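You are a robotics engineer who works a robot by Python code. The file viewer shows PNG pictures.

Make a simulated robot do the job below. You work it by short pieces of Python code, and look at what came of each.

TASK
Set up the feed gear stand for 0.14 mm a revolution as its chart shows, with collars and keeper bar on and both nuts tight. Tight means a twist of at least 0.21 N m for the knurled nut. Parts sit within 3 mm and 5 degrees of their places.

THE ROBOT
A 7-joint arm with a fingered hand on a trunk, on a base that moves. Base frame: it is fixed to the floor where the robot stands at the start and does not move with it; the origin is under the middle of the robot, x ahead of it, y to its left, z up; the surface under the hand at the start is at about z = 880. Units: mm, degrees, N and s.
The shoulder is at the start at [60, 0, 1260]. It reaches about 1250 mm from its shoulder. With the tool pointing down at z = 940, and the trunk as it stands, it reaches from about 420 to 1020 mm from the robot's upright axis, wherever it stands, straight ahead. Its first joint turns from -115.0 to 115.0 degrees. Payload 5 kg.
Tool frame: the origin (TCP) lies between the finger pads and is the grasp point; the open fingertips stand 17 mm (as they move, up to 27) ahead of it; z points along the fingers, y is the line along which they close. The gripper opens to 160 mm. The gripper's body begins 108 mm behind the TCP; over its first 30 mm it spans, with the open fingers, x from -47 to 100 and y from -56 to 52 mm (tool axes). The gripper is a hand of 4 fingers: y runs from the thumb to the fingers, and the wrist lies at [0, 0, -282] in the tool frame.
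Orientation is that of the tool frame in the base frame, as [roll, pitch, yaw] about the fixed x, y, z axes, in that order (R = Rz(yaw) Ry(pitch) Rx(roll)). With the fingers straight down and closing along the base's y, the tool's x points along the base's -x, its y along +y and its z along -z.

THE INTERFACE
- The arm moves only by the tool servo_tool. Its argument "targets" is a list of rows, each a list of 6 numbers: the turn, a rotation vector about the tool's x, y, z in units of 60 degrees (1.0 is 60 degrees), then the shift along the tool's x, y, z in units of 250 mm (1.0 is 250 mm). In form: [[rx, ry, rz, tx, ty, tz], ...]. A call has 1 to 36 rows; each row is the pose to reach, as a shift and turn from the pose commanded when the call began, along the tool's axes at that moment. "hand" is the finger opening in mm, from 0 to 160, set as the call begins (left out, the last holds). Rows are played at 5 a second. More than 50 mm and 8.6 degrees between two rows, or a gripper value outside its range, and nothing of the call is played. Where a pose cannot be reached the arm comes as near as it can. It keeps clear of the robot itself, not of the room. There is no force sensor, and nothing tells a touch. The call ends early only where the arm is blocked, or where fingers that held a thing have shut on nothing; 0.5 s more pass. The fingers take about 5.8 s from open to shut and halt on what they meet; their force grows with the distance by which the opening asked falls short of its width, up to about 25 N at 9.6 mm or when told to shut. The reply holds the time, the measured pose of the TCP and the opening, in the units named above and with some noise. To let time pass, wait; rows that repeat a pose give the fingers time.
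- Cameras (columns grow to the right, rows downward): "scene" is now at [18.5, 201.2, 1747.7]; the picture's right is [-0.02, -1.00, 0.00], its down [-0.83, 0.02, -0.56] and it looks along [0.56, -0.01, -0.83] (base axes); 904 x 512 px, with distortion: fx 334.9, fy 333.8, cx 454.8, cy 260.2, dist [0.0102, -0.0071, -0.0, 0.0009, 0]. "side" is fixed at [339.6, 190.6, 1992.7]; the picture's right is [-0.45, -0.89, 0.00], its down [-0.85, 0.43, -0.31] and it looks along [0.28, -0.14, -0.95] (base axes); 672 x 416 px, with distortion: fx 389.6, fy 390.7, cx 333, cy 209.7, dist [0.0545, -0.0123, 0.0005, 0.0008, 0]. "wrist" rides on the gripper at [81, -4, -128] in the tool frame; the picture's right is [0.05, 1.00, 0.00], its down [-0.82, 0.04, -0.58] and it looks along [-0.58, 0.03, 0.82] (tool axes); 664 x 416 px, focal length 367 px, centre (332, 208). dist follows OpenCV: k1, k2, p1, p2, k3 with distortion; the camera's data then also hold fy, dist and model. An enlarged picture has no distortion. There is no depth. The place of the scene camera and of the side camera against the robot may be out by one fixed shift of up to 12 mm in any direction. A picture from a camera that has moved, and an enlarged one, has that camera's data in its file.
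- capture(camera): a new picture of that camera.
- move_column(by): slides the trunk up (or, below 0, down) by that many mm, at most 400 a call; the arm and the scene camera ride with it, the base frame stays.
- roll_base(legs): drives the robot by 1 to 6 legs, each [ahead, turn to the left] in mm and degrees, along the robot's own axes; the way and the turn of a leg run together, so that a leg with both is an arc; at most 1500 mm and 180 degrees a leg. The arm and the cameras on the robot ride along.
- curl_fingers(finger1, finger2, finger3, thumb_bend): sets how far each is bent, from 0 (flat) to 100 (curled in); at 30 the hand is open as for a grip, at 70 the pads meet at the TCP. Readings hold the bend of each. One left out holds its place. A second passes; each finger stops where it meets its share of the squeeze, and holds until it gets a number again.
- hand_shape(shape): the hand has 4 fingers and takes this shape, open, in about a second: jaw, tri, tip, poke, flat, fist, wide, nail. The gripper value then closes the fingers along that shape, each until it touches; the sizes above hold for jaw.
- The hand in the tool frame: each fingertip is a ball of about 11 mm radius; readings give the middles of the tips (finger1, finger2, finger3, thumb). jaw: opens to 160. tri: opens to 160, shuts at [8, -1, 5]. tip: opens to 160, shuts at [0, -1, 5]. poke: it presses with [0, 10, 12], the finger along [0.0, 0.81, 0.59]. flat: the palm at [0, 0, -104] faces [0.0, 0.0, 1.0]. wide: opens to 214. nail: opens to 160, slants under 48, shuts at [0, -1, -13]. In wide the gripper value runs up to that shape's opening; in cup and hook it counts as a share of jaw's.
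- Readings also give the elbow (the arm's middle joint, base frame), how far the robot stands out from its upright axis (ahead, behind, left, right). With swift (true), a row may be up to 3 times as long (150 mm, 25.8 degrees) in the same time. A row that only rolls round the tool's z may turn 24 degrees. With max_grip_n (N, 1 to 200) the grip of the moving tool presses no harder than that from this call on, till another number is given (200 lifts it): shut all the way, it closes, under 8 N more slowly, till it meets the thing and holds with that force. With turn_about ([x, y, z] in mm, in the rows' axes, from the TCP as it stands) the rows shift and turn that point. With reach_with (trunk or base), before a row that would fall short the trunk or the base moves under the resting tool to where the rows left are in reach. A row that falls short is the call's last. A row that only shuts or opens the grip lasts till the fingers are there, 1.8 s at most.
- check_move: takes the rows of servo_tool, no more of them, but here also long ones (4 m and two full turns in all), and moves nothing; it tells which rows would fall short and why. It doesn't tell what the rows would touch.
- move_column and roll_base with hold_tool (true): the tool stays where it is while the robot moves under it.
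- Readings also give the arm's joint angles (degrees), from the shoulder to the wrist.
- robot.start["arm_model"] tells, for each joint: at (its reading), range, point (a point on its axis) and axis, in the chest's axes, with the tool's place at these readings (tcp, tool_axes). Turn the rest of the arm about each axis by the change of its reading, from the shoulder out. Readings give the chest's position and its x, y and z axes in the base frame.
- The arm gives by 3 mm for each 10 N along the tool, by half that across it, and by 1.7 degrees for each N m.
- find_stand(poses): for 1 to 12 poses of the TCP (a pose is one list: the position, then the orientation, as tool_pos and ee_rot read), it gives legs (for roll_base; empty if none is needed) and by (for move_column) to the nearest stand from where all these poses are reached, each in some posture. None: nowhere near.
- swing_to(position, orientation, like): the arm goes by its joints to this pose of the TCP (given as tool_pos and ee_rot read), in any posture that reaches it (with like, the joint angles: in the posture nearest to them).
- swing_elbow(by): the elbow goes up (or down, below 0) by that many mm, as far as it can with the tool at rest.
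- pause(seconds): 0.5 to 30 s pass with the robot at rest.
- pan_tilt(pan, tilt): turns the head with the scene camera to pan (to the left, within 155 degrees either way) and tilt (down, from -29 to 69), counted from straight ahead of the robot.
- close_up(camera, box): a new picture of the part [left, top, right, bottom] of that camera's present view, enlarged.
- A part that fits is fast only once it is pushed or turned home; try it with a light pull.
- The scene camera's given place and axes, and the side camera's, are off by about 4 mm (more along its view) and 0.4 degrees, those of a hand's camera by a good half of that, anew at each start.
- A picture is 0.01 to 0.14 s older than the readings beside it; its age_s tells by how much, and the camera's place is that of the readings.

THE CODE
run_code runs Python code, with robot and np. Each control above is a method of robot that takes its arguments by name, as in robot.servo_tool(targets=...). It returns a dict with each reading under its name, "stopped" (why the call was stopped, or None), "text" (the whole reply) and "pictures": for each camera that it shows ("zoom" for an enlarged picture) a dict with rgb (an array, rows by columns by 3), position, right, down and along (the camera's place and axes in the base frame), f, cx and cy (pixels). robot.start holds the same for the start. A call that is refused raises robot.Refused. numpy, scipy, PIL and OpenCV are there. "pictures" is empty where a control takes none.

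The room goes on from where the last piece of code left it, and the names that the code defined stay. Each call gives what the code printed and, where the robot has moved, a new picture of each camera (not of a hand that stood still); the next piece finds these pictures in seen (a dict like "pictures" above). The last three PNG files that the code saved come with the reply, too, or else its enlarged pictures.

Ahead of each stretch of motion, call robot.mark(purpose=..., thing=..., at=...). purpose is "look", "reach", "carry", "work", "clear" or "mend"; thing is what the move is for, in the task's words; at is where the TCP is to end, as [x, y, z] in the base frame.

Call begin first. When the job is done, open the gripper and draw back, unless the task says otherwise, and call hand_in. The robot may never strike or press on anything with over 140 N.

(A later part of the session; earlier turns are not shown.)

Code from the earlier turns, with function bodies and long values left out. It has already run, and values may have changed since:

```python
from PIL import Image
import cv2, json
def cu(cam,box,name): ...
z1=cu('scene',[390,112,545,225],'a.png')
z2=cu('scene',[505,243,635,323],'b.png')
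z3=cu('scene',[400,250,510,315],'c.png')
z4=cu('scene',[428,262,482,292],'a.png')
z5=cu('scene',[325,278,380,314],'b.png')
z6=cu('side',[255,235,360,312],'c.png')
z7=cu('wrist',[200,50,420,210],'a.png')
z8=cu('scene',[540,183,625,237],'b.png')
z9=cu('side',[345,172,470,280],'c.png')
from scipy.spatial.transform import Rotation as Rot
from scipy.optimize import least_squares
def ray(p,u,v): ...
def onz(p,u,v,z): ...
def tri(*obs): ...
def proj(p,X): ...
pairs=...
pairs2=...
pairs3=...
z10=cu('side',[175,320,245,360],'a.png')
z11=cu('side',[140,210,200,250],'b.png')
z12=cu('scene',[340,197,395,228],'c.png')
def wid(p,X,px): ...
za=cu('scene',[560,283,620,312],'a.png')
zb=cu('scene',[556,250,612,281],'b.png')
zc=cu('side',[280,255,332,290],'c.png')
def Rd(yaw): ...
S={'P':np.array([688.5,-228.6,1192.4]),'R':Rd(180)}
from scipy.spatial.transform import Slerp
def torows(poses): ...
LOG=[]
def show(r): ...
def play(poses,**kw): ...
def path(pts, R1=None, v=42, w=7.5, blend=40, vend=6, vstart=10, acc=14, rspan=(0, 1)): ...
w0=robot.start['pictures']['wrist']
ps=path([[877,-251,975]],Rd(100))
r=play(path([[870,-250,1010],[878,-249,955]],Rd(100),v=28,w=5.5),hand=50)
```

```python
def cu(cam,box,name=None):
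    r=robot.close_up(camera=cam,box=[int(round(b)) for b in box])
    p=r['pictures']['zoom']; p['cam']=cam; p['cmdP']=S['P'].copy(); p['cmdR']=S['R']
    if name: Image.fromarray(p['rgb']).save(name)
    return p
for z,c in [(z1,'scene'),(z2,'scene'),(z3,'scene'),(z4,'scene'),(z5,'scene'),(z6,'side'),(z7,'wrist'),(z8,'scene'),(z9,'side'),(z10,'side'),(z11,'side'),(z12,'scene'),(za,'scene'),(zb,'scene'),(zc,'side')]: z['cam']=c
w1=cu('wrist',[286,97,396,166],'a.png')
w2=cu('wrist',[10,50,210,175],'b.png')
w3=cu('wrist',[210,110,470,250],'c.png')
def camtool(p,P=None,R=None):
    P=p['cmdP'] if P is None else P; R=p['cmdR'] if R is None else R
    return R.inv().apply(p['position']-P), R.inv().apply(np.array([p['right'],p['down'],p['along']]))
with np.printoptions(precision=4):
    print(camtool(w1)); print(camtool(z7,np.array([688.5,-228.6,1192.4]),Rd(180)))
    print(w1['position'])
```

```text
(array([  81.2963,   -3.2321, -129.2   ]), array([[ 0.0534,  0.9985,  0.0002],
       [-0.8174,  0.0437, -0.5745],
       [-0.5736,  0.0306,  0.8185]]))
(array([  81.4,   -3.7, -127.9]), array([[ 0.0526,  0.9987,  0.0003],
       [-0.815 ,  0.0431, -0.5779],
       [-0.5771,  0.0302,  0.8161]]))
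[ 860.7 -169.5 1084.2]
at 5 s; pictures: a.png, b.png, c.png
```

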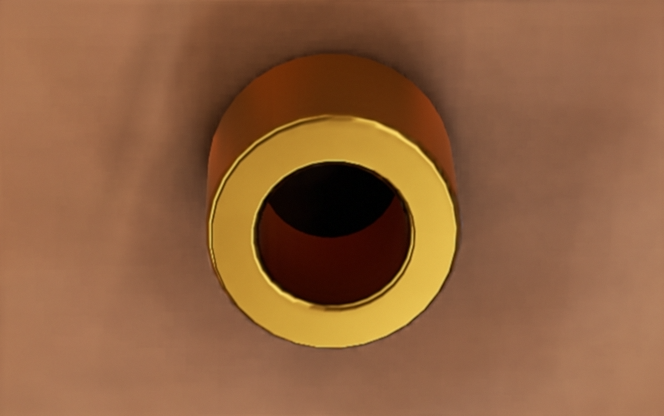

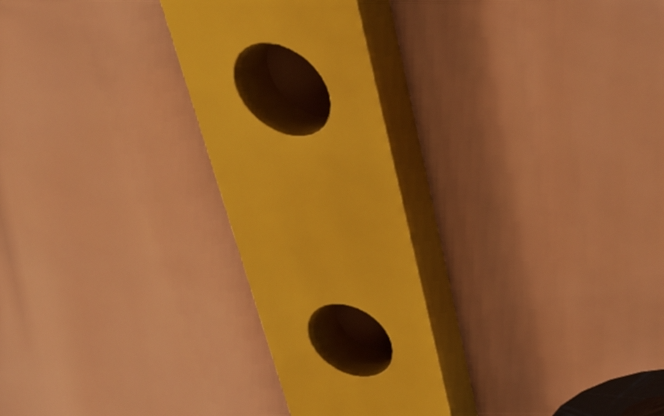

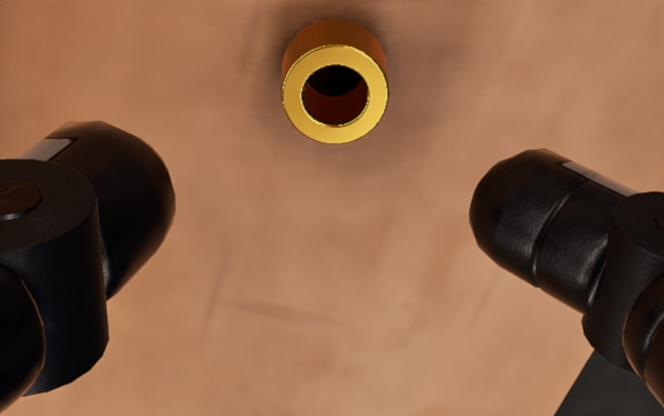

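```python
print(onz(w2,282,89,888),onz(w2,350,340,888))
print('col',*tri((z7,331.5,363),(w1,333,233)))
print('h3',*tri((z7,338.5,111),(w2,282.5,90)))
print('h4',*tri((z7,243.5,119),(w2,350.5,341)))
OBS=[]
def add(p,**kw):
    for k,uv in kw.items(): OBS.append((p,k,np.array(uv,float)))
for k,(a,b) in pairs.items(): add(z3,**{k:a}); add(z6,**{k:b})
for k,(a,b) in pairs2.items(): add(z2,**{k:a}); add(z9,**{k:b})
for k,(a,b) in pairs3.items(): add(z8,**{k:a}); add(z7,**{k:b})
add(z5,nut1=(232.5,160.5),col1=(577,352)); add(z10,nut1=(160.5,186),col1=(478,211)); add(z12,nut2=(429,227.5)); add(z11,nut2=(334,206.5))
add(w1,col=(333,233)); add(w2,h3=(282.5,90),h4=(350.5,341))
CAM={c:np.zeros(6) for c in ('scene','side','wrist')}
def corr(p,c=None):
    c=CAM[p['cam']] if c is None else c
    M=np.array([p['right'],p['down'],p['along']]).T
    U,_,Vt=np.linalg.svd(M);M=U@Vt
    M2=M@Rot.from_rotvec(c[:3],degrees=True).as_matrix()
    q=dict(p);q['position']=p['position']+M@c[3:];q['right'],q['down'],q['along']=M2.T
    return q
LEVEL=[['boltFL','boltFR','boltNL','boltNR'],['tFL','tFR','tNL','tNR'],['IN','MID','OUT'],['postL','postR'],['h1','h2','h3','h4','h5'],['col','col1'],['nut1','nut2'],['g16','g18','g20','g24','g26','g28']]
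DIST=[]
PT={}
def bundle(verbose=True):
    names=sorted({k for _,k,_ in OBS});cams=list(CAM)
    X0=[PT[n] if n in PT else tri(*[(p,*uv) for p,k,uv in OBS if k==n])[0] for n in names]
    pics={id(p):p for p,_,_ in OBS}
    def f(x,out=False):
        C={c:x[6*i:6*i+6] for i,c in enumerate(cams)};X=dict(zip(names,x[18:].reshape(-1,3)))
        Q={i:corr(p,C[p['cam']]) for i,p in pics.items()}
        res=[];info=[]
        for p,k,uv in OBS:
            q=Q[id(p)];e=(proj(q,X[k])-uv)/q['f']*((X[k]-q['position'])@q['along'])
            res+=list(e/0.3);info.append((p['cam'],k,e))
        for c in cams:
            res+=list(C[c][:3]/(0.25 if c=='wrist' else 0.4))+list(C[c][3:]/(2.2 if c=='wrist' else 8))
        for g in LEVEL:
            zz=np.array([X[n][2] for n in g]);res+=list((zz-zz.mean())/0.1)
        for a,b,d in DIST: res.append((np.linalg.norm(X[a]-X[b])-d)/0.05)
        return (C,X,info) if out else np.array(res)
    s=least_squares(f,np.r_[np.concatenate([CAM[c] for c in cams]),np.ravel(X0)])
    C,X,info=f(s.x,True);CAM.update(C);PT.update(X)
    sd=np.sqrt(np.diag(np.linalg.inv(s.jac.T@s.jac)))
    print('cost',s.cost,len(s.fun)-len(s.x))
    for i,c in enumerate(cams): print(c,C[c],sd[6*i:6*i+6])
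    if verbose:
        for i,n in enumerate(names): print(n,X[n],sd[18+3*i:21+3*i])
    for c,k,e in info:
        if np.linalg.norm(e)>0.55: print('  res',c,k,e)
bundle()
r=S['r']
for t in (r['fingertips'][1],r['fingertips'][3]):
    X=S['P']+S['R'].apply(t); print(proj(w3,X),proj(corr(w3),X), w3['f']/((X-w3['position'])@w3['along']))
```

```text
[ 752.34 -250.02  888.  ] [ 758.22 -293.38  888.  ]
col [ 883.94 -250.45  889.45] [2.21, 2.21]
h3 [ 749.61 -249.96  883.98] [1.91, 1.91]
h4 [ 755.78 -293.59  884.58] [2.13, 2.13]
cost 11.843863932305299 62
scene [0.52 0.34 0.03 0.47 0.28 8.85] [0.13 0.15 0.17 3.49 3.15 3.97]
side [-0.09  0.11 -0.24 -3.08 -2.18  1.83] [0.21 0.17 0.2  3.81 4.53 4.17]
wrist [-0.21 -0.09 -0.04 -2.51 -0.16 -0.9 ] [0.17 0.19 0.19 1.35 1.74 1.83]
IN [527.47 226.64 947.05] [2.24 2.35 3.34]
MID [525.08 183.16 947.05] [2.14 2.19 3.35]
OUT [522.42 139.31 947.05] [2.04 2.04 3.35]
boltFL [569.74 293.44 899.74] [2.41 2.6  3.46]
boltFR [555.96  68.44 899.74] [1.87 1.79 3.46]
boltNL [494.31 298.17 899.73] [2.45 2.7  3.46]
boltNR [480.71  73.19 899.73] [1.95 1.92 3.46]
col [ 882.06 -251.98  893.3 ] [0.89 0.76 3.15]
col1 [464.66 447.72 893.3 ] [2.81 3.38 3.15]
g16 [573.19 -73.72 905.59] [1.74 1.5  3.65]
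g18 [ 465.34 -167.92  905.6 ] [1.72 1.73 3.65]
g20 [ 580.75 -240.21  905.58] [1.62 1.54 3.65]
g24 [ 566.07 -177.96  905.59] [1.64 1.5  3.65]
g26 [ 480.87 -233.11  905.6 ] [1.68 1.76 3.65]
g28 [486.61 -90.37 905.6 ] [1.76 1.66 3.65]
h1 [ 736.79 -160.37  887.91] [0.97 0.96 2.7 ]
h2 [ 743.01 -207.83  887.92] [0.9  0.84 2.7 ]
h3 [ 748.94 -251.36  887.92] [0.88 0.75 2.69]
h4 [ 754.88 -294.86  887.93] [0.82 0.67 2.69]
h5 [ 761.2  -342.41  887.92] [0.85 0.67 2.7 ]
nut1 [509.96 523.12 893.56] [3.06 3.74 3.56]
nut2 [816.32 476.8  893.56] [3.22 3.38 3.56]
postL [530.9  274.94 951.63] [2.37 2.54 3.36]
postR [520.01  91.47 951.63] [1.95 1.9  3.36]
tFL [628.16 -15.05 891.42] [1.85 1.5  3.7 ]
tFR [ 611.75 -289.98  891.41] [1.63 1.56 3.7 ]
tNL [439.04  -3.56 891.43] [1.94 1.85 3.7 ]
tNR [ 422.31 -278.39  891.43] [1.77 2.   3.7 ]
[509.61 224.75] [524.97 222.76] 5.935186112847814
[ 79.87 211.83] [ 97.9  209.63] 6.057488048616468
at 5 s; pictures: none, as the robot has not moved
```

```python
s1=cu('scene',[552,170,612,204]); d1=cu('side',[360,85,420,123])
def circ(C,r,n=72,a0=0): 
    t=np.radians(a0)+np.linspace(0,2*np.pi,n,endpoint=False); return np.array(C)+np.c_[r*np.cos(t),r*np.sin(t),0*t]
def draw(p,name,curves=(),balls=(),sc=1.5,gamma=0.6):
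    q=corr(p);im=(255*(p['rgb']/255.)**gamma).astype(np.uint8);im=cv2.resize(im,None,fx=sc,fy=sc,interpolation=cv2.INTER_CUBIC)
    for c in curves:
        for u,v in proj(q,np.atleast_2d(c))*sc:
            if abs(u)<1e4 and abs(v)<1e4: cv2.circle(im,(int(u*16),int(v*16)),16,(0,255,0),-1,cv2.LINE_AA,4)
    for X,r in balls:
        u,v=proj(q,X)*sc;cv2.circle(im,(int(u*16),int(v*16)),int(16*sc*r*q['f']/((X-q['position'])@q['along'])),(0,255,255),1,cv2.LINE_AA,4)
    Image.fromarray(im).save(name)
CT=np.array([81.3,-3.5,-128.3]); MT=np.array([[0.053,0.9986,0.0002],[-0.8158,0.0434,-0.5767],[-0.5759,0.0304,0.8169]])
def toolpose(p):
    M=np.array([p['right'],p['down'],p['along']]).T
    R=Rot.from_matrix(M@MT); return p['position']-R.apply(CT),R
P,R=toolpose(w3);print(P,R.as_euler('xyz',degrees=True))
balls=[(P+R.apply(t),11) for t in S['r']['fingertips']]
cur=[circ(PT['col'],12),circ(PT['col']-[0,0,16],12),circ(PT['col'],7.3)]
draw(s1,'a.png',cur,balls,1.2);draw(d1,'b.png',cur,balls);draw(w3,'c.png',cur,balls)
```

```text
[ 878.22 -248.6   955.68] [-179.99   -0.16  100.02]
at 5 s; pictures: a.png, b.png, c.png
```

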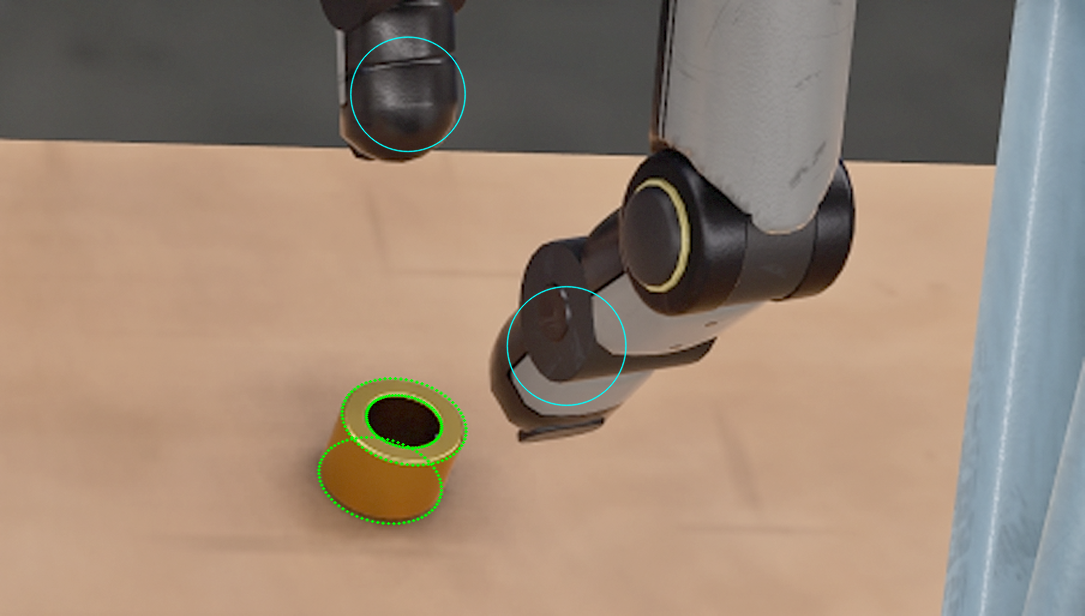

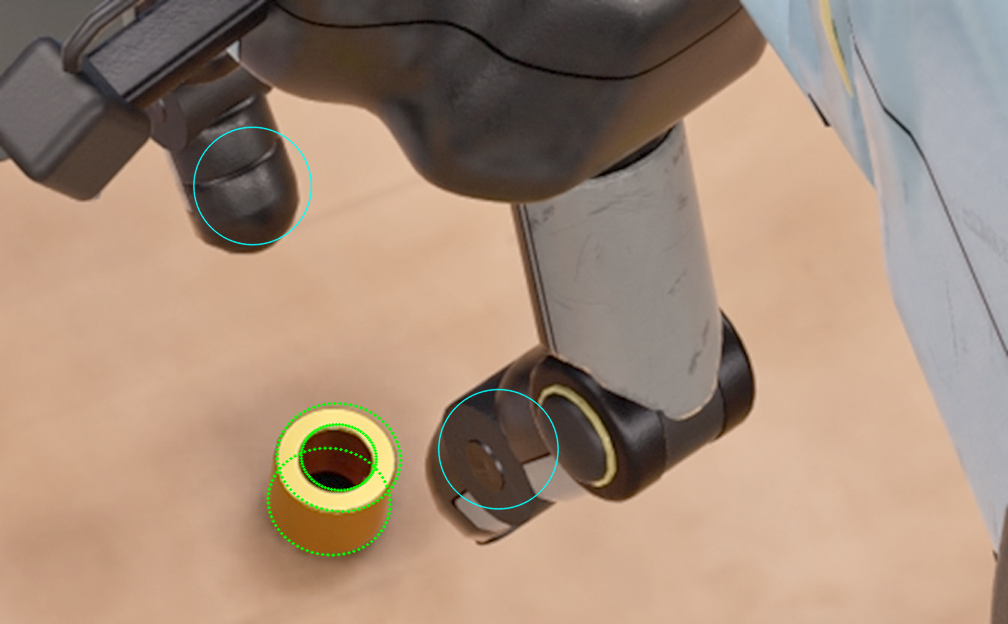

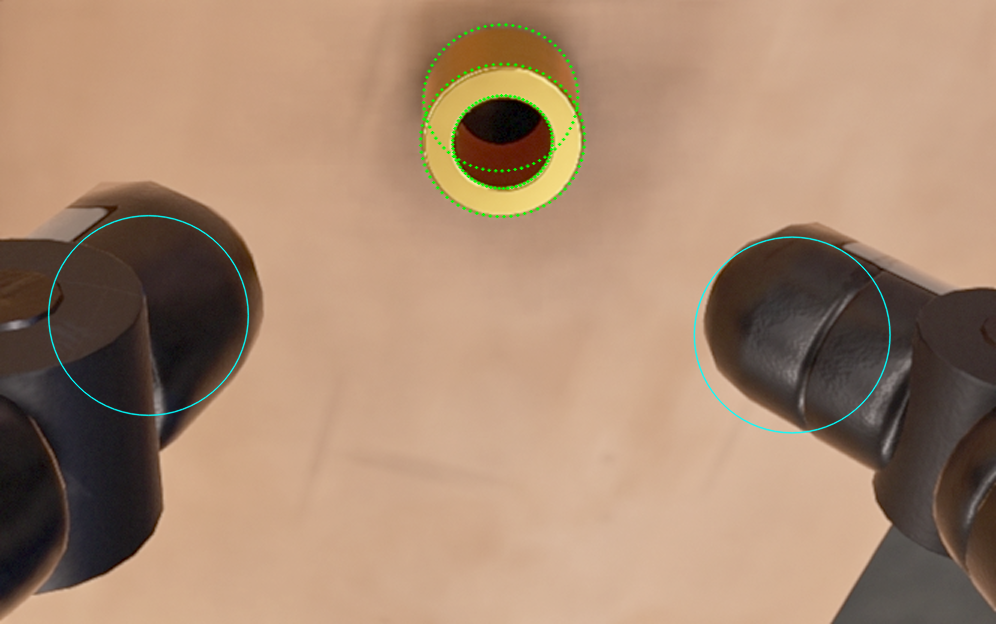

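```python
KNOWN={'f2a':(balls[1][0],0.4),'tha':(balls[3][0],0.6)}
add(s1,f2a=np.array((399,103))/1.2,tha=np.array((558,360))/1.2); add(d1,f2a=np.array((243,197))/1.5,tha=np.array((495,463))/1.5,col=np.array((336.5,459.5))/1.5); add(w3,f2a=np.array((800,318))/1.5,tha=np.array((148,295))/1.5)
DIST[:]=[('IN','OUT',88),('h2','h4',88)]
def bundle(verbose=True):
    names=sorted({k for _,k,_ in OBS});cams=list(CAM)
    X0=[PT[n] if n in PT else tri(*[(corr(p),*uv) for p,k,uv in OBS if k==n])[0] for n in names]
    pics={id(p):p for p,_,_ in OBS}
    key=lambda p:tuple(p['position'])
    stops=sorted({key(p) for p in pics.values() if p['cam']=='wrist'});n0=18+3*len(names)
    def f(x,out=False):
        C={c:x[6*i:6*i+6] for i,c in enumerate(cams)};X=dict(zip(names,x[18:n0].reshape(-1,3)));E=dict(zip(stops,x[n0:].reshape(-1,6)))
        Q={i:corr(p,C[p['cam']]+(E[key(p)] if p['cam']=='wrist' else 0)) for i,p in pics.items()}
        res=[];info=[]
        for p,k,uv in OBS:
            q=Q[id(p)];e=(proj(q,X[k])-uv)/q['f']*((X[k]-q['position'])@q['along'])
            res+=list(e/(0.2 if p['cam']=='wrist' else 0.3));info.append((p['cam'],k,e))
        for c in cams:
            res+=list(C[c][:3]/(0.25 if c=='wrist' else 0.4))+list(C[c][3:]/(2.2 if c=='wrist' else 8))
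        for e in E.values(): res+=list(e[:3]/0.04)+list(e[3:]/0.25)
        for g in LEVEL:
            zz=np.array([X[n][2] for n in g]);res+=list((zz-zz.mean())/0.1)
        for a,b,d in DIST: res.append((np.linalg.norm(X[a]-X[b])-d)/0.05)
        for k,(K,s) in KNOWN.items(): res+=list((X[k]-K)/s)
        return (C,X,E,info) if out else np.array(res)
    s=least_squares(f,np.r_[np.concatenate([CAM[c] for c in cams]),np.ravel(X0),np.zeros(6*len(stops))])
    C,X,E,info=f(s.x,True);CAM.update(C);PT.update(X);S['E']=E
    sd=np.sqrt(np.diag(np.linalg.inv(s.jac.T@s.jac)))
    print('cost',s.cost,len(s.fun)-len(s.x))
    for i,c in enumerate(cams): print(c,C[c],sd[6*i:6*i+6])
    for k,e in E.items(): print('stop',np.array(k),e)
    for i,n in enumerate(names):
        if verbose is True or (verbose and n in verbose): print(n,X[n],sd[18+3*i:21+3*i])
    for c,k,e in info:
        if np.linalg.norm(e)>0.55: print('  res',c,k,e)
bundle()
cur=[circ(PT['col'],12),circ(PT['col']-[0,0,16],12),circ(PT['col'],7.3),circ(PT['col']-[0,0,16],7.3)]
draw(w1,'a.png',cur);draw(w3,'b.png',cur,balls)
```

```text
cost 19.611132799102183 78
scene [ 0.49  0.34  0.15  0.49 -2.64  6.35] [0.11 0.13 0.15 3.04 2.33 2.37]
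side [-0.11  0.08 -0.09 -2.51 -4.4  -1.37] [0.16 0.14 0.17 3.14 3.6  2.32]
wrist [-0.1  -0.09  0.01 -3.07  1.97 -1.84] [0.1  0.11 0.17 0.65 0.6  0.87]
stop [ 607.1 -232.3 1320.3] [-0.   -0.01 -0.   -0.04  0.03 -0.15]
stop [ 860.7 -169.5 1084.2] [ 0.    0.01  0.    0.   -0.01  0.13]
IN [528.85 226.92 949.45] [1.7  1.37 1.12]
MID [526.32 183.19 949.45] [1.59 1.38 1.12]
OUT [523.53 139.09 949.45] [1.49 1.38 1.12]
boltFL [571.29 293.59 902.15] [1.85 1.43 1.06]
boltFR [556.91  68.35 902.15] [1.27 1.21 1.06]
boltNL [495.78 298.49 902.14] [1.86 1.59 1.06]
boltNR [481.6   73.26 902.14] [1.32 1.39 1.06]
col [ 881.76 -252.49  895.98] [0.4  0.39 0.66]
col1 [466.38 448.3  895.98] [2.24 1.9  0.67]
f2a [ 912.6  -242.35  950.31] [0.34 0.33 0.37]
g16 [573.76 -73.92 908.11] [0.98 1.07 1.02]
g18 [ 465.6  -167.93  908.12] [0.95 1.34 1.02]
g20 [ 580.88 -240.45  908.1 ] [0.8  1.03 1.02]
g24 [ 566.36 -178.17  908.11] [0.85 1.06 1.02]
g26 [ 480.98 -233.15  908.12] [0.9  1.3  1.02]
g28 [487.07 -90.4  908.12] [1.01 1.29 1.02]
h1 [ 737.16 -160.9   890.34] [0.6  0.56 0.61]
h2 [ 743.23 -208.17  890.36] [0.52 0.47 0.61]
h3 [ 749.14 -251.87  890.35] [0.47 0.47 0.61]
h4 [ 755.03 -295.36  890.36] [0.45 0.45 0.61]
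h5 [ 761.25 -342.79  890.35] [0.5  0.48 0.61]
nut1 [512.09 523.9  895.71] [2.47 1.95 1.37]
nut2 [818.88 476.84 895.71] [2.47 1.5  1.37]
postL [532.33 275.07 954.19] [1.84 1.47 1.21]
postR [520.95  91.42 954.19] [1.39 1.32 1.21]
tFL [628.93 -15.32 893.9 ] [1.07 0.97 1.04]
tFR [ 611.78 -290.27  893.89] [0.77 0.96 1.04]
tNL [439.68  -3.44 893.91] [1.19 1.45 1.04]
tNR [ 422.29 -278.31  893.9 ] [0.97 1.48 1.04]
tha [ 840.93 -255.37  951.5 ] [0.38 0.37 0.47]
at 5 s; pictures: a.png, b.png
```

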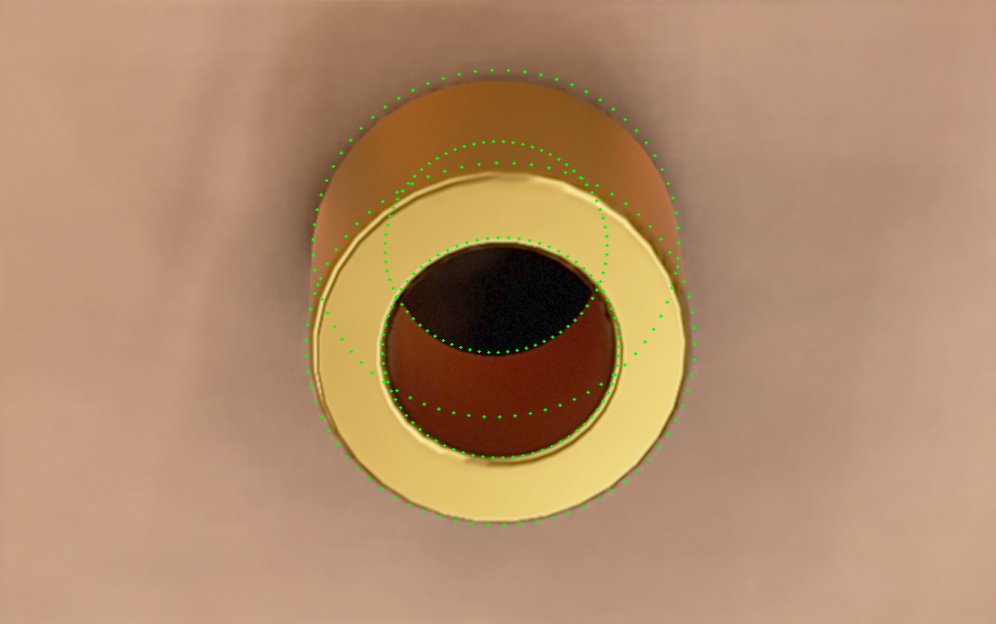

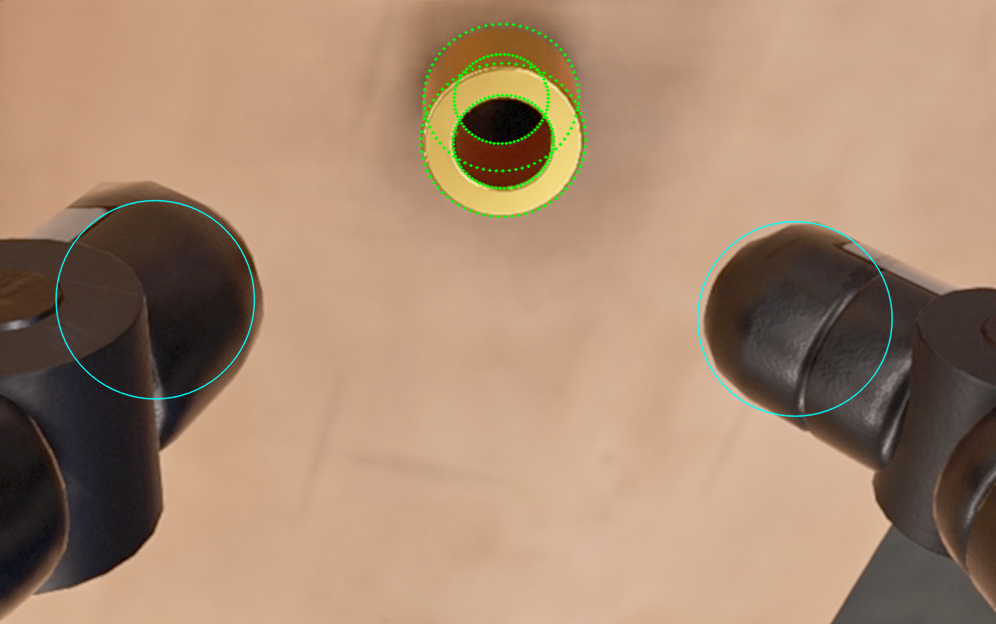

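```python
r=play(path([[881.5,-252.7,925],[881.6,-252.8,897.6]],v=22,blend=15,vend=4),hand=38)
r=play([(S['P'],S['R'])],hand=0,max_grip_n=14)
w4=cu('wrist',[250,130,420,236],'a.png')
P,R=toolpose(w4);print(P,R.as_euler('xyz',degrees=True))
cur=[circ(PT['col'],11.6),circ(PT['col']-[0,0,16],11.6),circ(PT['col'],7.2),circ(PT['col']-[0,0,16],7.2)]
draw(w4,'a.png',cur,[(P+R.apply(t),11) for t in S['r']['fingertips']])
```

```text
cmd [ 881.6 -252.8  897.6] [180.   0. 100.]
t 5.9 pos [881.6, -252.3, 898.4] rot [180.0, -0.1, 100.2] gap 37.2 stopped None
  tips [[30.0, 125.3, -14.4], [-0.6, 29.6, 5.8], [-30.2, 125.0, -14.4], [-0.4, -29.9, 4.2]] j [13.8, 65.3, -6.7, 63.0, 7.8, 52.2, -31.5]
cmd [ 881.6 -252.8  897.6] [180.   0. 100.]
t 7.8 pos [881.8, -252.6, 899.4] rot [-179.9, -0.1, 100.2] gap 20.9 stopped None
  tips [[30.3, 112.2, -3.3], [-0.3, 18.6, 6.0], [-30.5, 111.5, -3.7], [-0.3, -23.5, 3.0]] j [13.7, 65.4, -6.7, 62.9, 7.7, 52.3, -31.5]
[ 882.25 -253.52  899.64] [-179.87    0.03  100.18]
at 8 s; pictures: scene, wrist, side, a.png
```

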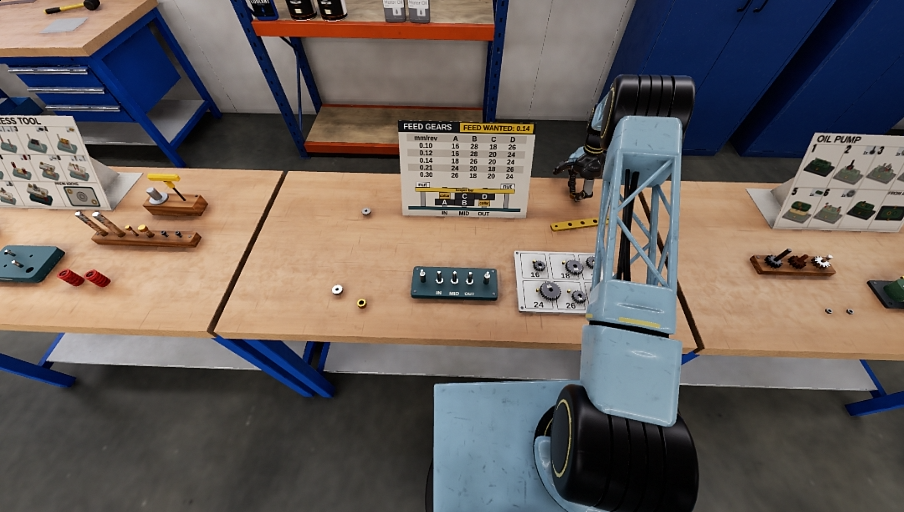

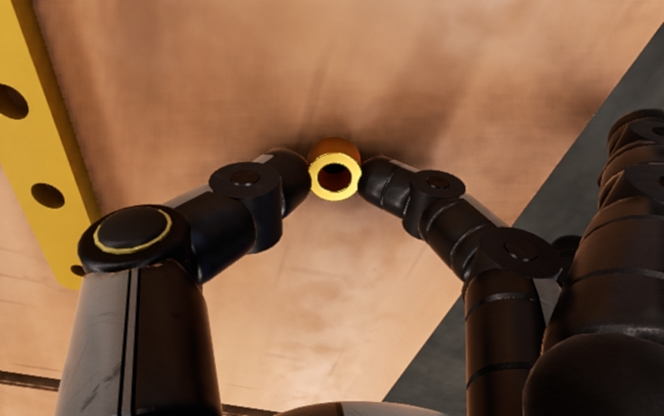

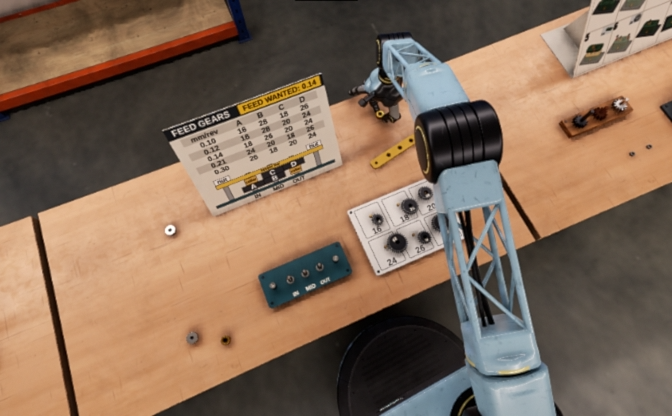

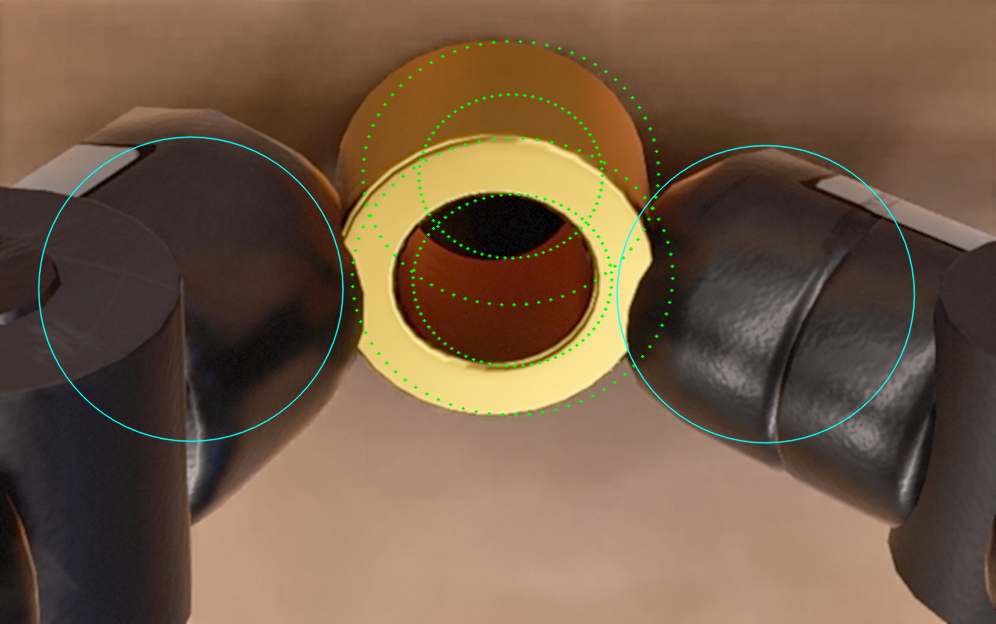

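```python
robot.mark(purpose='carry',thing='collar',at=[524,139,926])
r=play(path([[881.6,-252.8,975],[590,-190,1025],[524.5,139.5,1030],[524.5,139.5,1010]],Rd(86.5),v=42,blend=70,vstart=5,rspan=(0.1,0.9)))
w5=cu('wrist',[250,100,420,206],'a.png')
w6=cu('wrist',[200,0,470,170],'b.png')
P,R=toolpose(w5);print(P,R.as_euler('xyz',degrees=True))
for k in ['postL','IN','MID','OUT','postR','boltFR','boltNR']: print(k,proj(corr(w6),PT[k]))
```

```text
cmd [ 524.5  139.5 1010. ] [180.    0.   86.5]
t 9.9 pos [687.4, -208.8, 1007.3] rot [179.8, -0.1, 95.4] gap 3.8 stopped stopped in row 8: the held thing left the tool; the commanded pose is now the measured one
  tips [[29.6, 123.2, -14.4], [0.5, 9.6, 5.9], [-30.4, 122.8, -13.5], [0.5, -15.4, 3.6]] j [12.1, 38.3, -8.5, 103.9, 8.9, 38.3, -31.1]
time: 9.9
tool_pos: [687.4, -208.8, 1007.3]
ee_rot: [179.8, -0.1, 95.4]
finger_gap: 3.8
shape: tip
bend: [2.0, 70.0, 3.0, 68.0]
fingertips: [[29.6, 123.2, -14.4], [0.5, 9.6, 5.9], [-30.4, 122.8, -13.5], [0.5, -15.4, 3.6]]
joint angles: [12.1, 38.3, -8.5, 103.9, 8.9, 38.3, -31.1]
elbow: [393.7, -79.1, 1625.0]
joints allow a turn about the tool's z of: [240.0, -200.0]
trunk travel left (down, up): [-614.0, 376.0]
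robot x, y, heading: [-1.2, -1.9, -0.0]
stands out: [828.0, 310.0, 350.0, 350.0]
chest position: [-0.3, 0.4, 1259.2]
chest axes: [[1.0, 0.0, -0.0006], [0.0, 1.0, 0.0001], [0.0006, -0.0001, 1.0]]
head pan, tilt: [-1.4, 56.1]
stopped in row 8: the held thing left the tool; the commanded pose is now the measured one
[ 685.47 -209.08 1009.22] [179.85  -0.13  95.42]
postL [1103.05 4998.65]
IN [1669.46 6806.39]
MID [ 2862.86 10400.04]
OUT [10273.67 32646.15]
postR [ -7452.26 -19815.75]
boltFR [ -722.04 -3362.23]
boltNR [-1925.24 -4107.05]
at 10 s; pictures: scene, wrist, side, a.png, b.png
```

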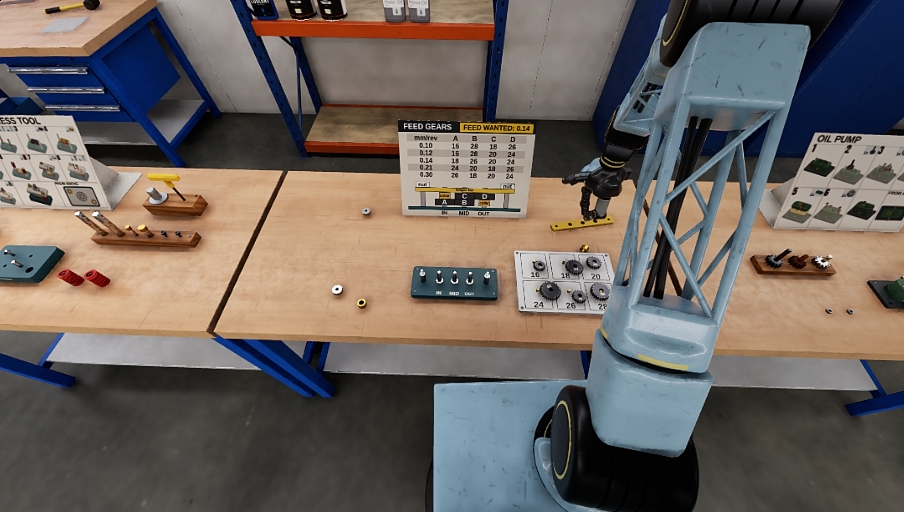

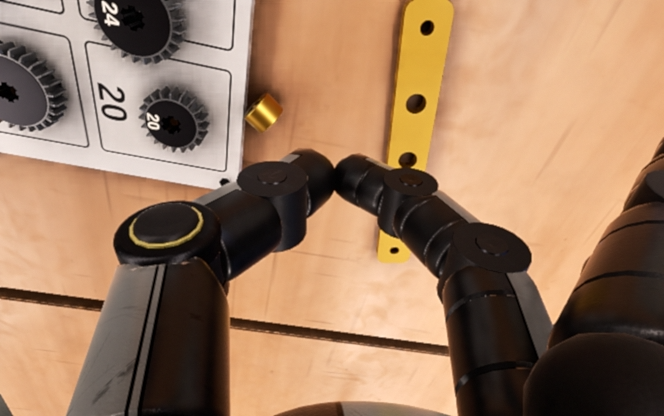

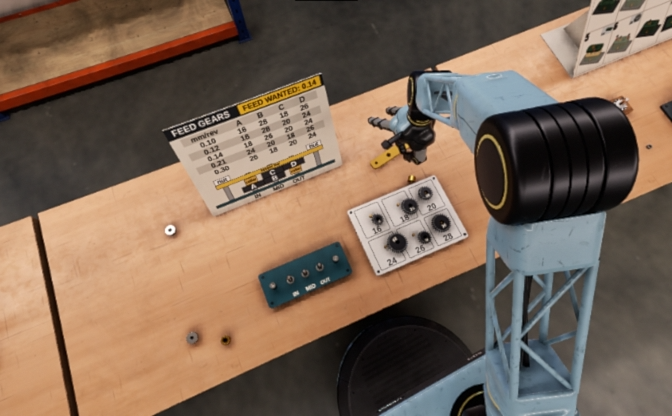

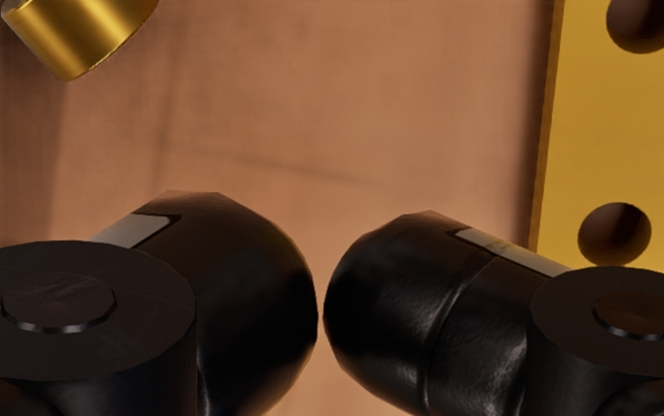

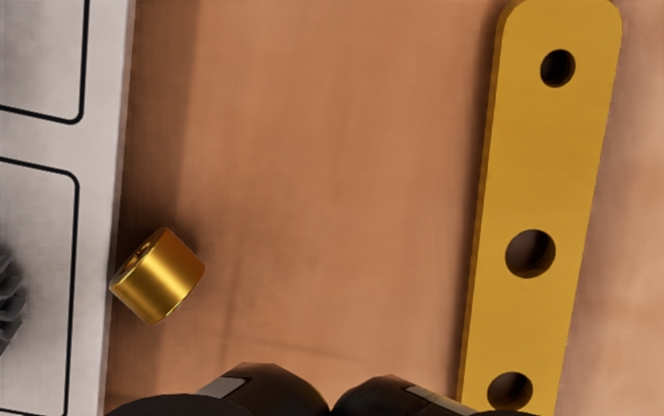

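```python
w7=cu('wrist',[210,78,320,147],'a.png')
P,R=toolpose(w7);print(P,R.as_euler('xyz',degrees=True))
S['P'],S['R']=P.copy(),R
s2=cu('scene',[556,232,616,266],'b.png')
s3=cu('scene',[560,185,640,230]);Image.fromarray((255*(s3['rgb']/255.)**0.6).astype(np.uint8)).save('c.png')
```

```text
[ 685.36 -208.93 1008.97] [179.94  -0.16  95.42]
at 10 s; pictures: a.png, b.png, c.png
```

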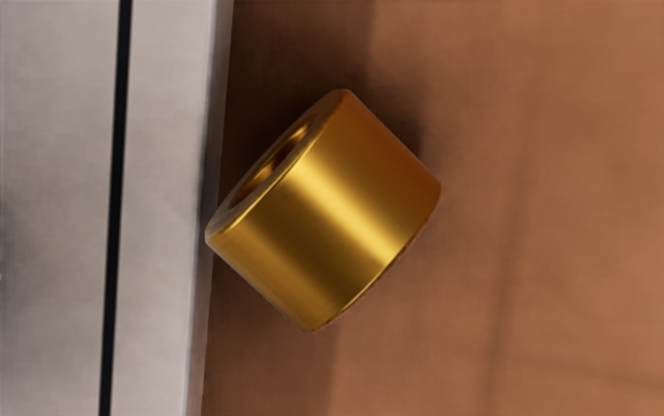

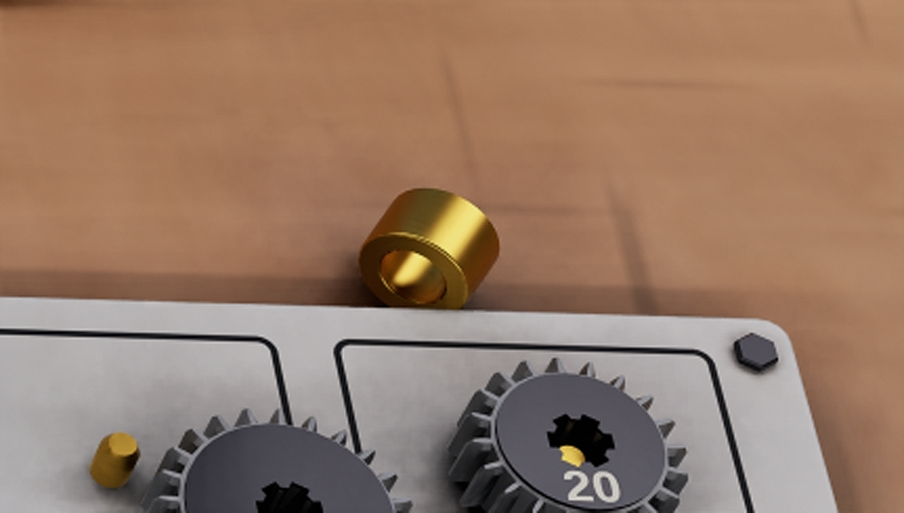

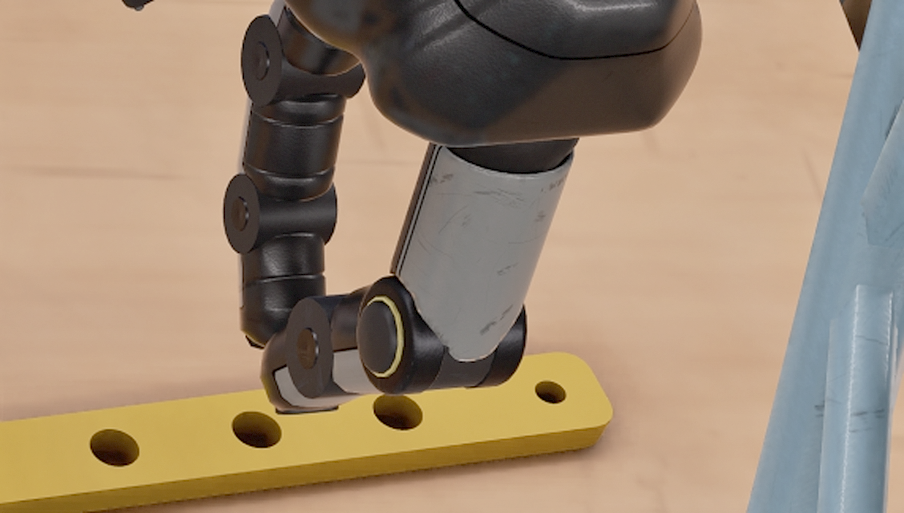

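```python
q=corr(w7)
cs=np.array([onz(q,*uv,891.6) for uv in [(204,240),(346,87),(443,190),(310,334)]]);print(cs,cs.mean(0))
print('tray edge',onz(q,234,0,891),onz(q,201,415,891))
C=cs.mean(0);a=(cs[2]+cs[3]-cs[0]-cs[1]);a/=np.linalg.norm(a);print('axis',a,np.degrees(np.arctan2(a[1],a[0])))
def circ3(C,n,r,N=72):
    n=np.array(n,float);n/=np.linalg.norm(n);u=np.cross(n,[0.3,0.5,0.8]);u/=np.linalg.norm(u);v=np.cross(n,u)
    t=np.linspace(0,2*np.pi,N,endpoint=False);return np.array(C)+r*(np.outer(np.cos(t),u)+np.outer(np.sin(t),v))
cur=[circ3(C+8*s*a,a,r) for s in(-1,1) for r in (7.2,11.6)]
draw(w7,'a.png',cur);draw(s2,'b.png',cur,sc=1.2)
w8=cu('wrist',[0,0,332,208])
draw(w8,'c.png',[PT[k] for k in ['g20','g24','g26','tFR']]+[circ(PT['g20'],16)])
```

```text
[[ 623.69 -234.95  891.6 ]
 [ 639.32 -214.51  891.6 ]
 [ 650.95 -224.84  891.6 ]
 [ 636.4  -244.98  891.6 ]] [ 637.59 -229.82  891.6 ]
tray edge [ 626.59 -206.88  891.  ] [ 623.41 -257.96  891.  ]
axis [ 0.77 -0.64  0.  ] -39.90555162609831
at 10 s; pictures: a.png, b.png, c.png
```

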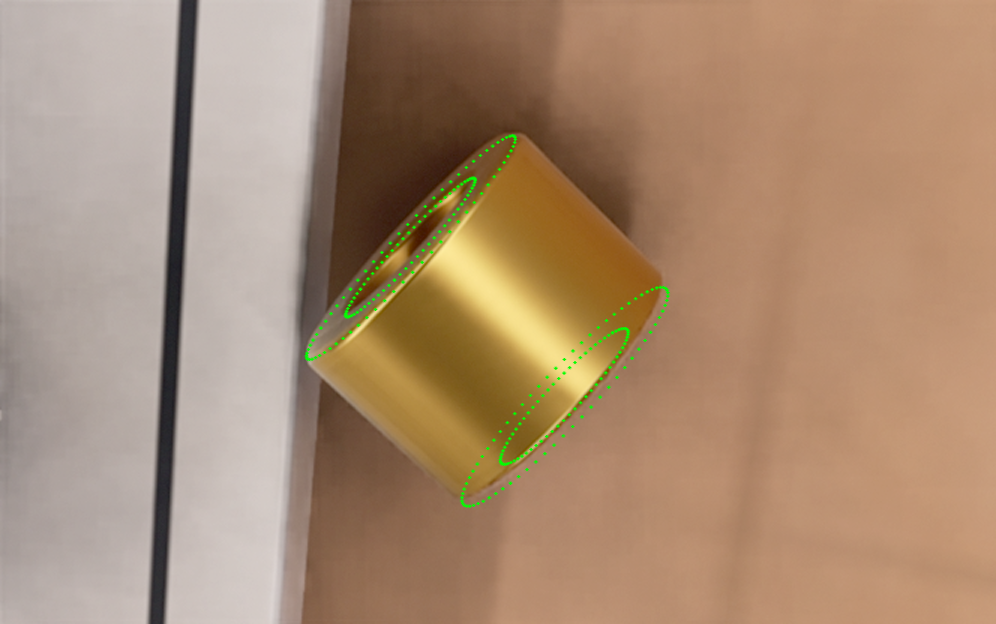

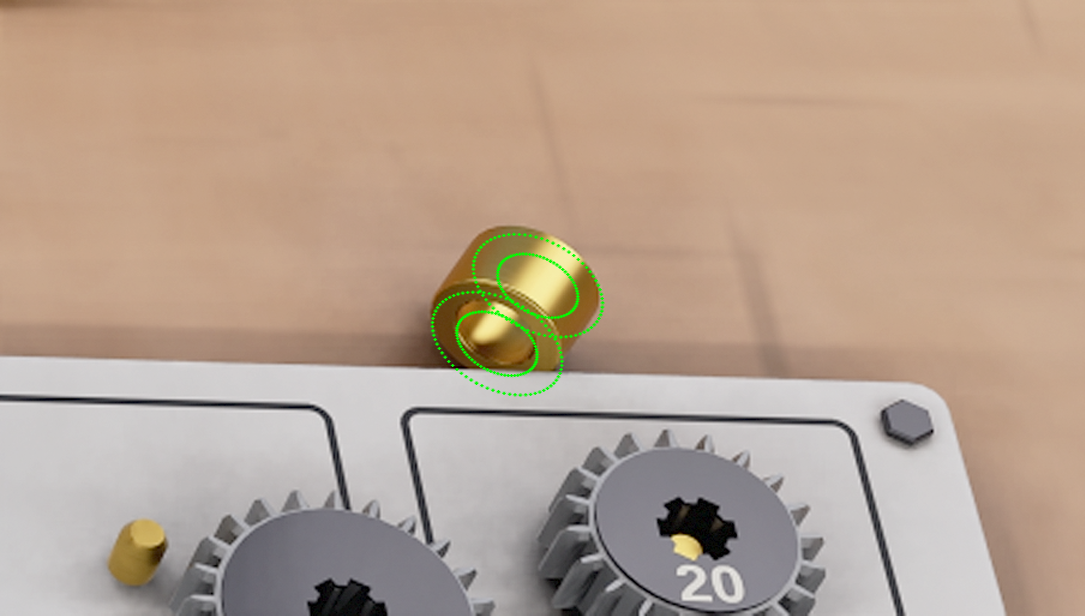

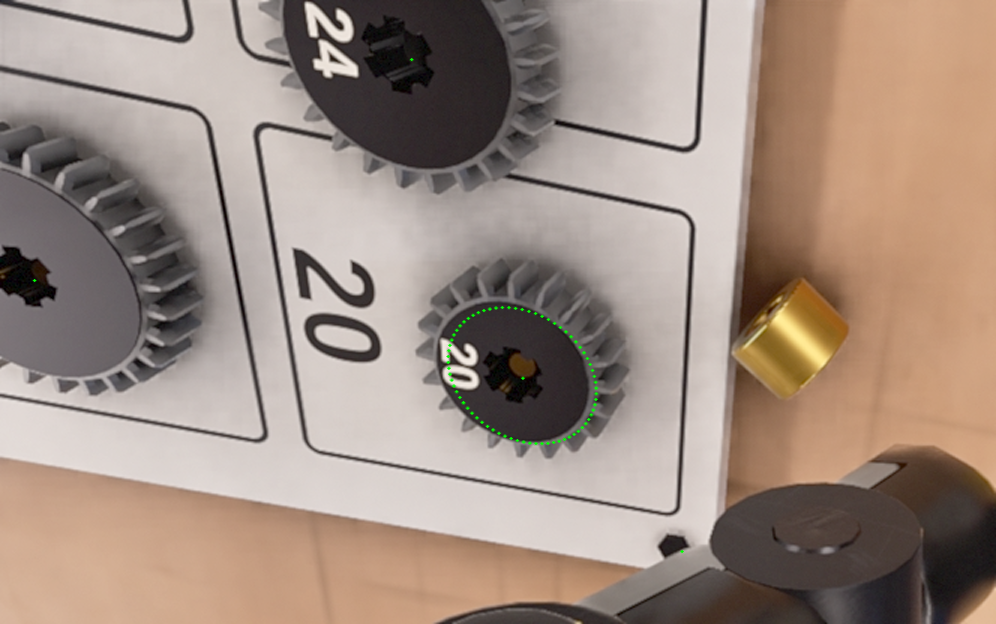

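```python
s4=cu('scene',[578,203,608,224]); w9=cu('wrist',[262,135,402,222]); d2=cu('side',[392,140,442,172])
balls=[(P+R.apply(t),rr) for t,rr in zip(S['r']['fingertips'],[10.3,10.3,10.3,12])]
draw(s4,'a.png',[b[0] for b in balls],balls,1.2,0.5);draw(w9,'b.png',[b[0] for b in balls],balls,1.5,0.45);draw(d2,'c.png',[b[0] for b in balls],balls,1.5,0.5)
print(s4['position'],s1['position'],z1['position'])
with np.printoptions(precision=4): print(s4['along'],s1['along'],z1['along'])
```

```text
[  18.4  201.4 1747.4] [  18.7  201.3 1747.7] [  18.5  201.2 1747.7]
[ 0.5579 -0.0137 -0.8298] [ 0.5578 -0.0136 -0.8299] [ 0.5579 -0.0136 -0.8298]
at 10 s; pictures: a.png, b.png, c.png
```

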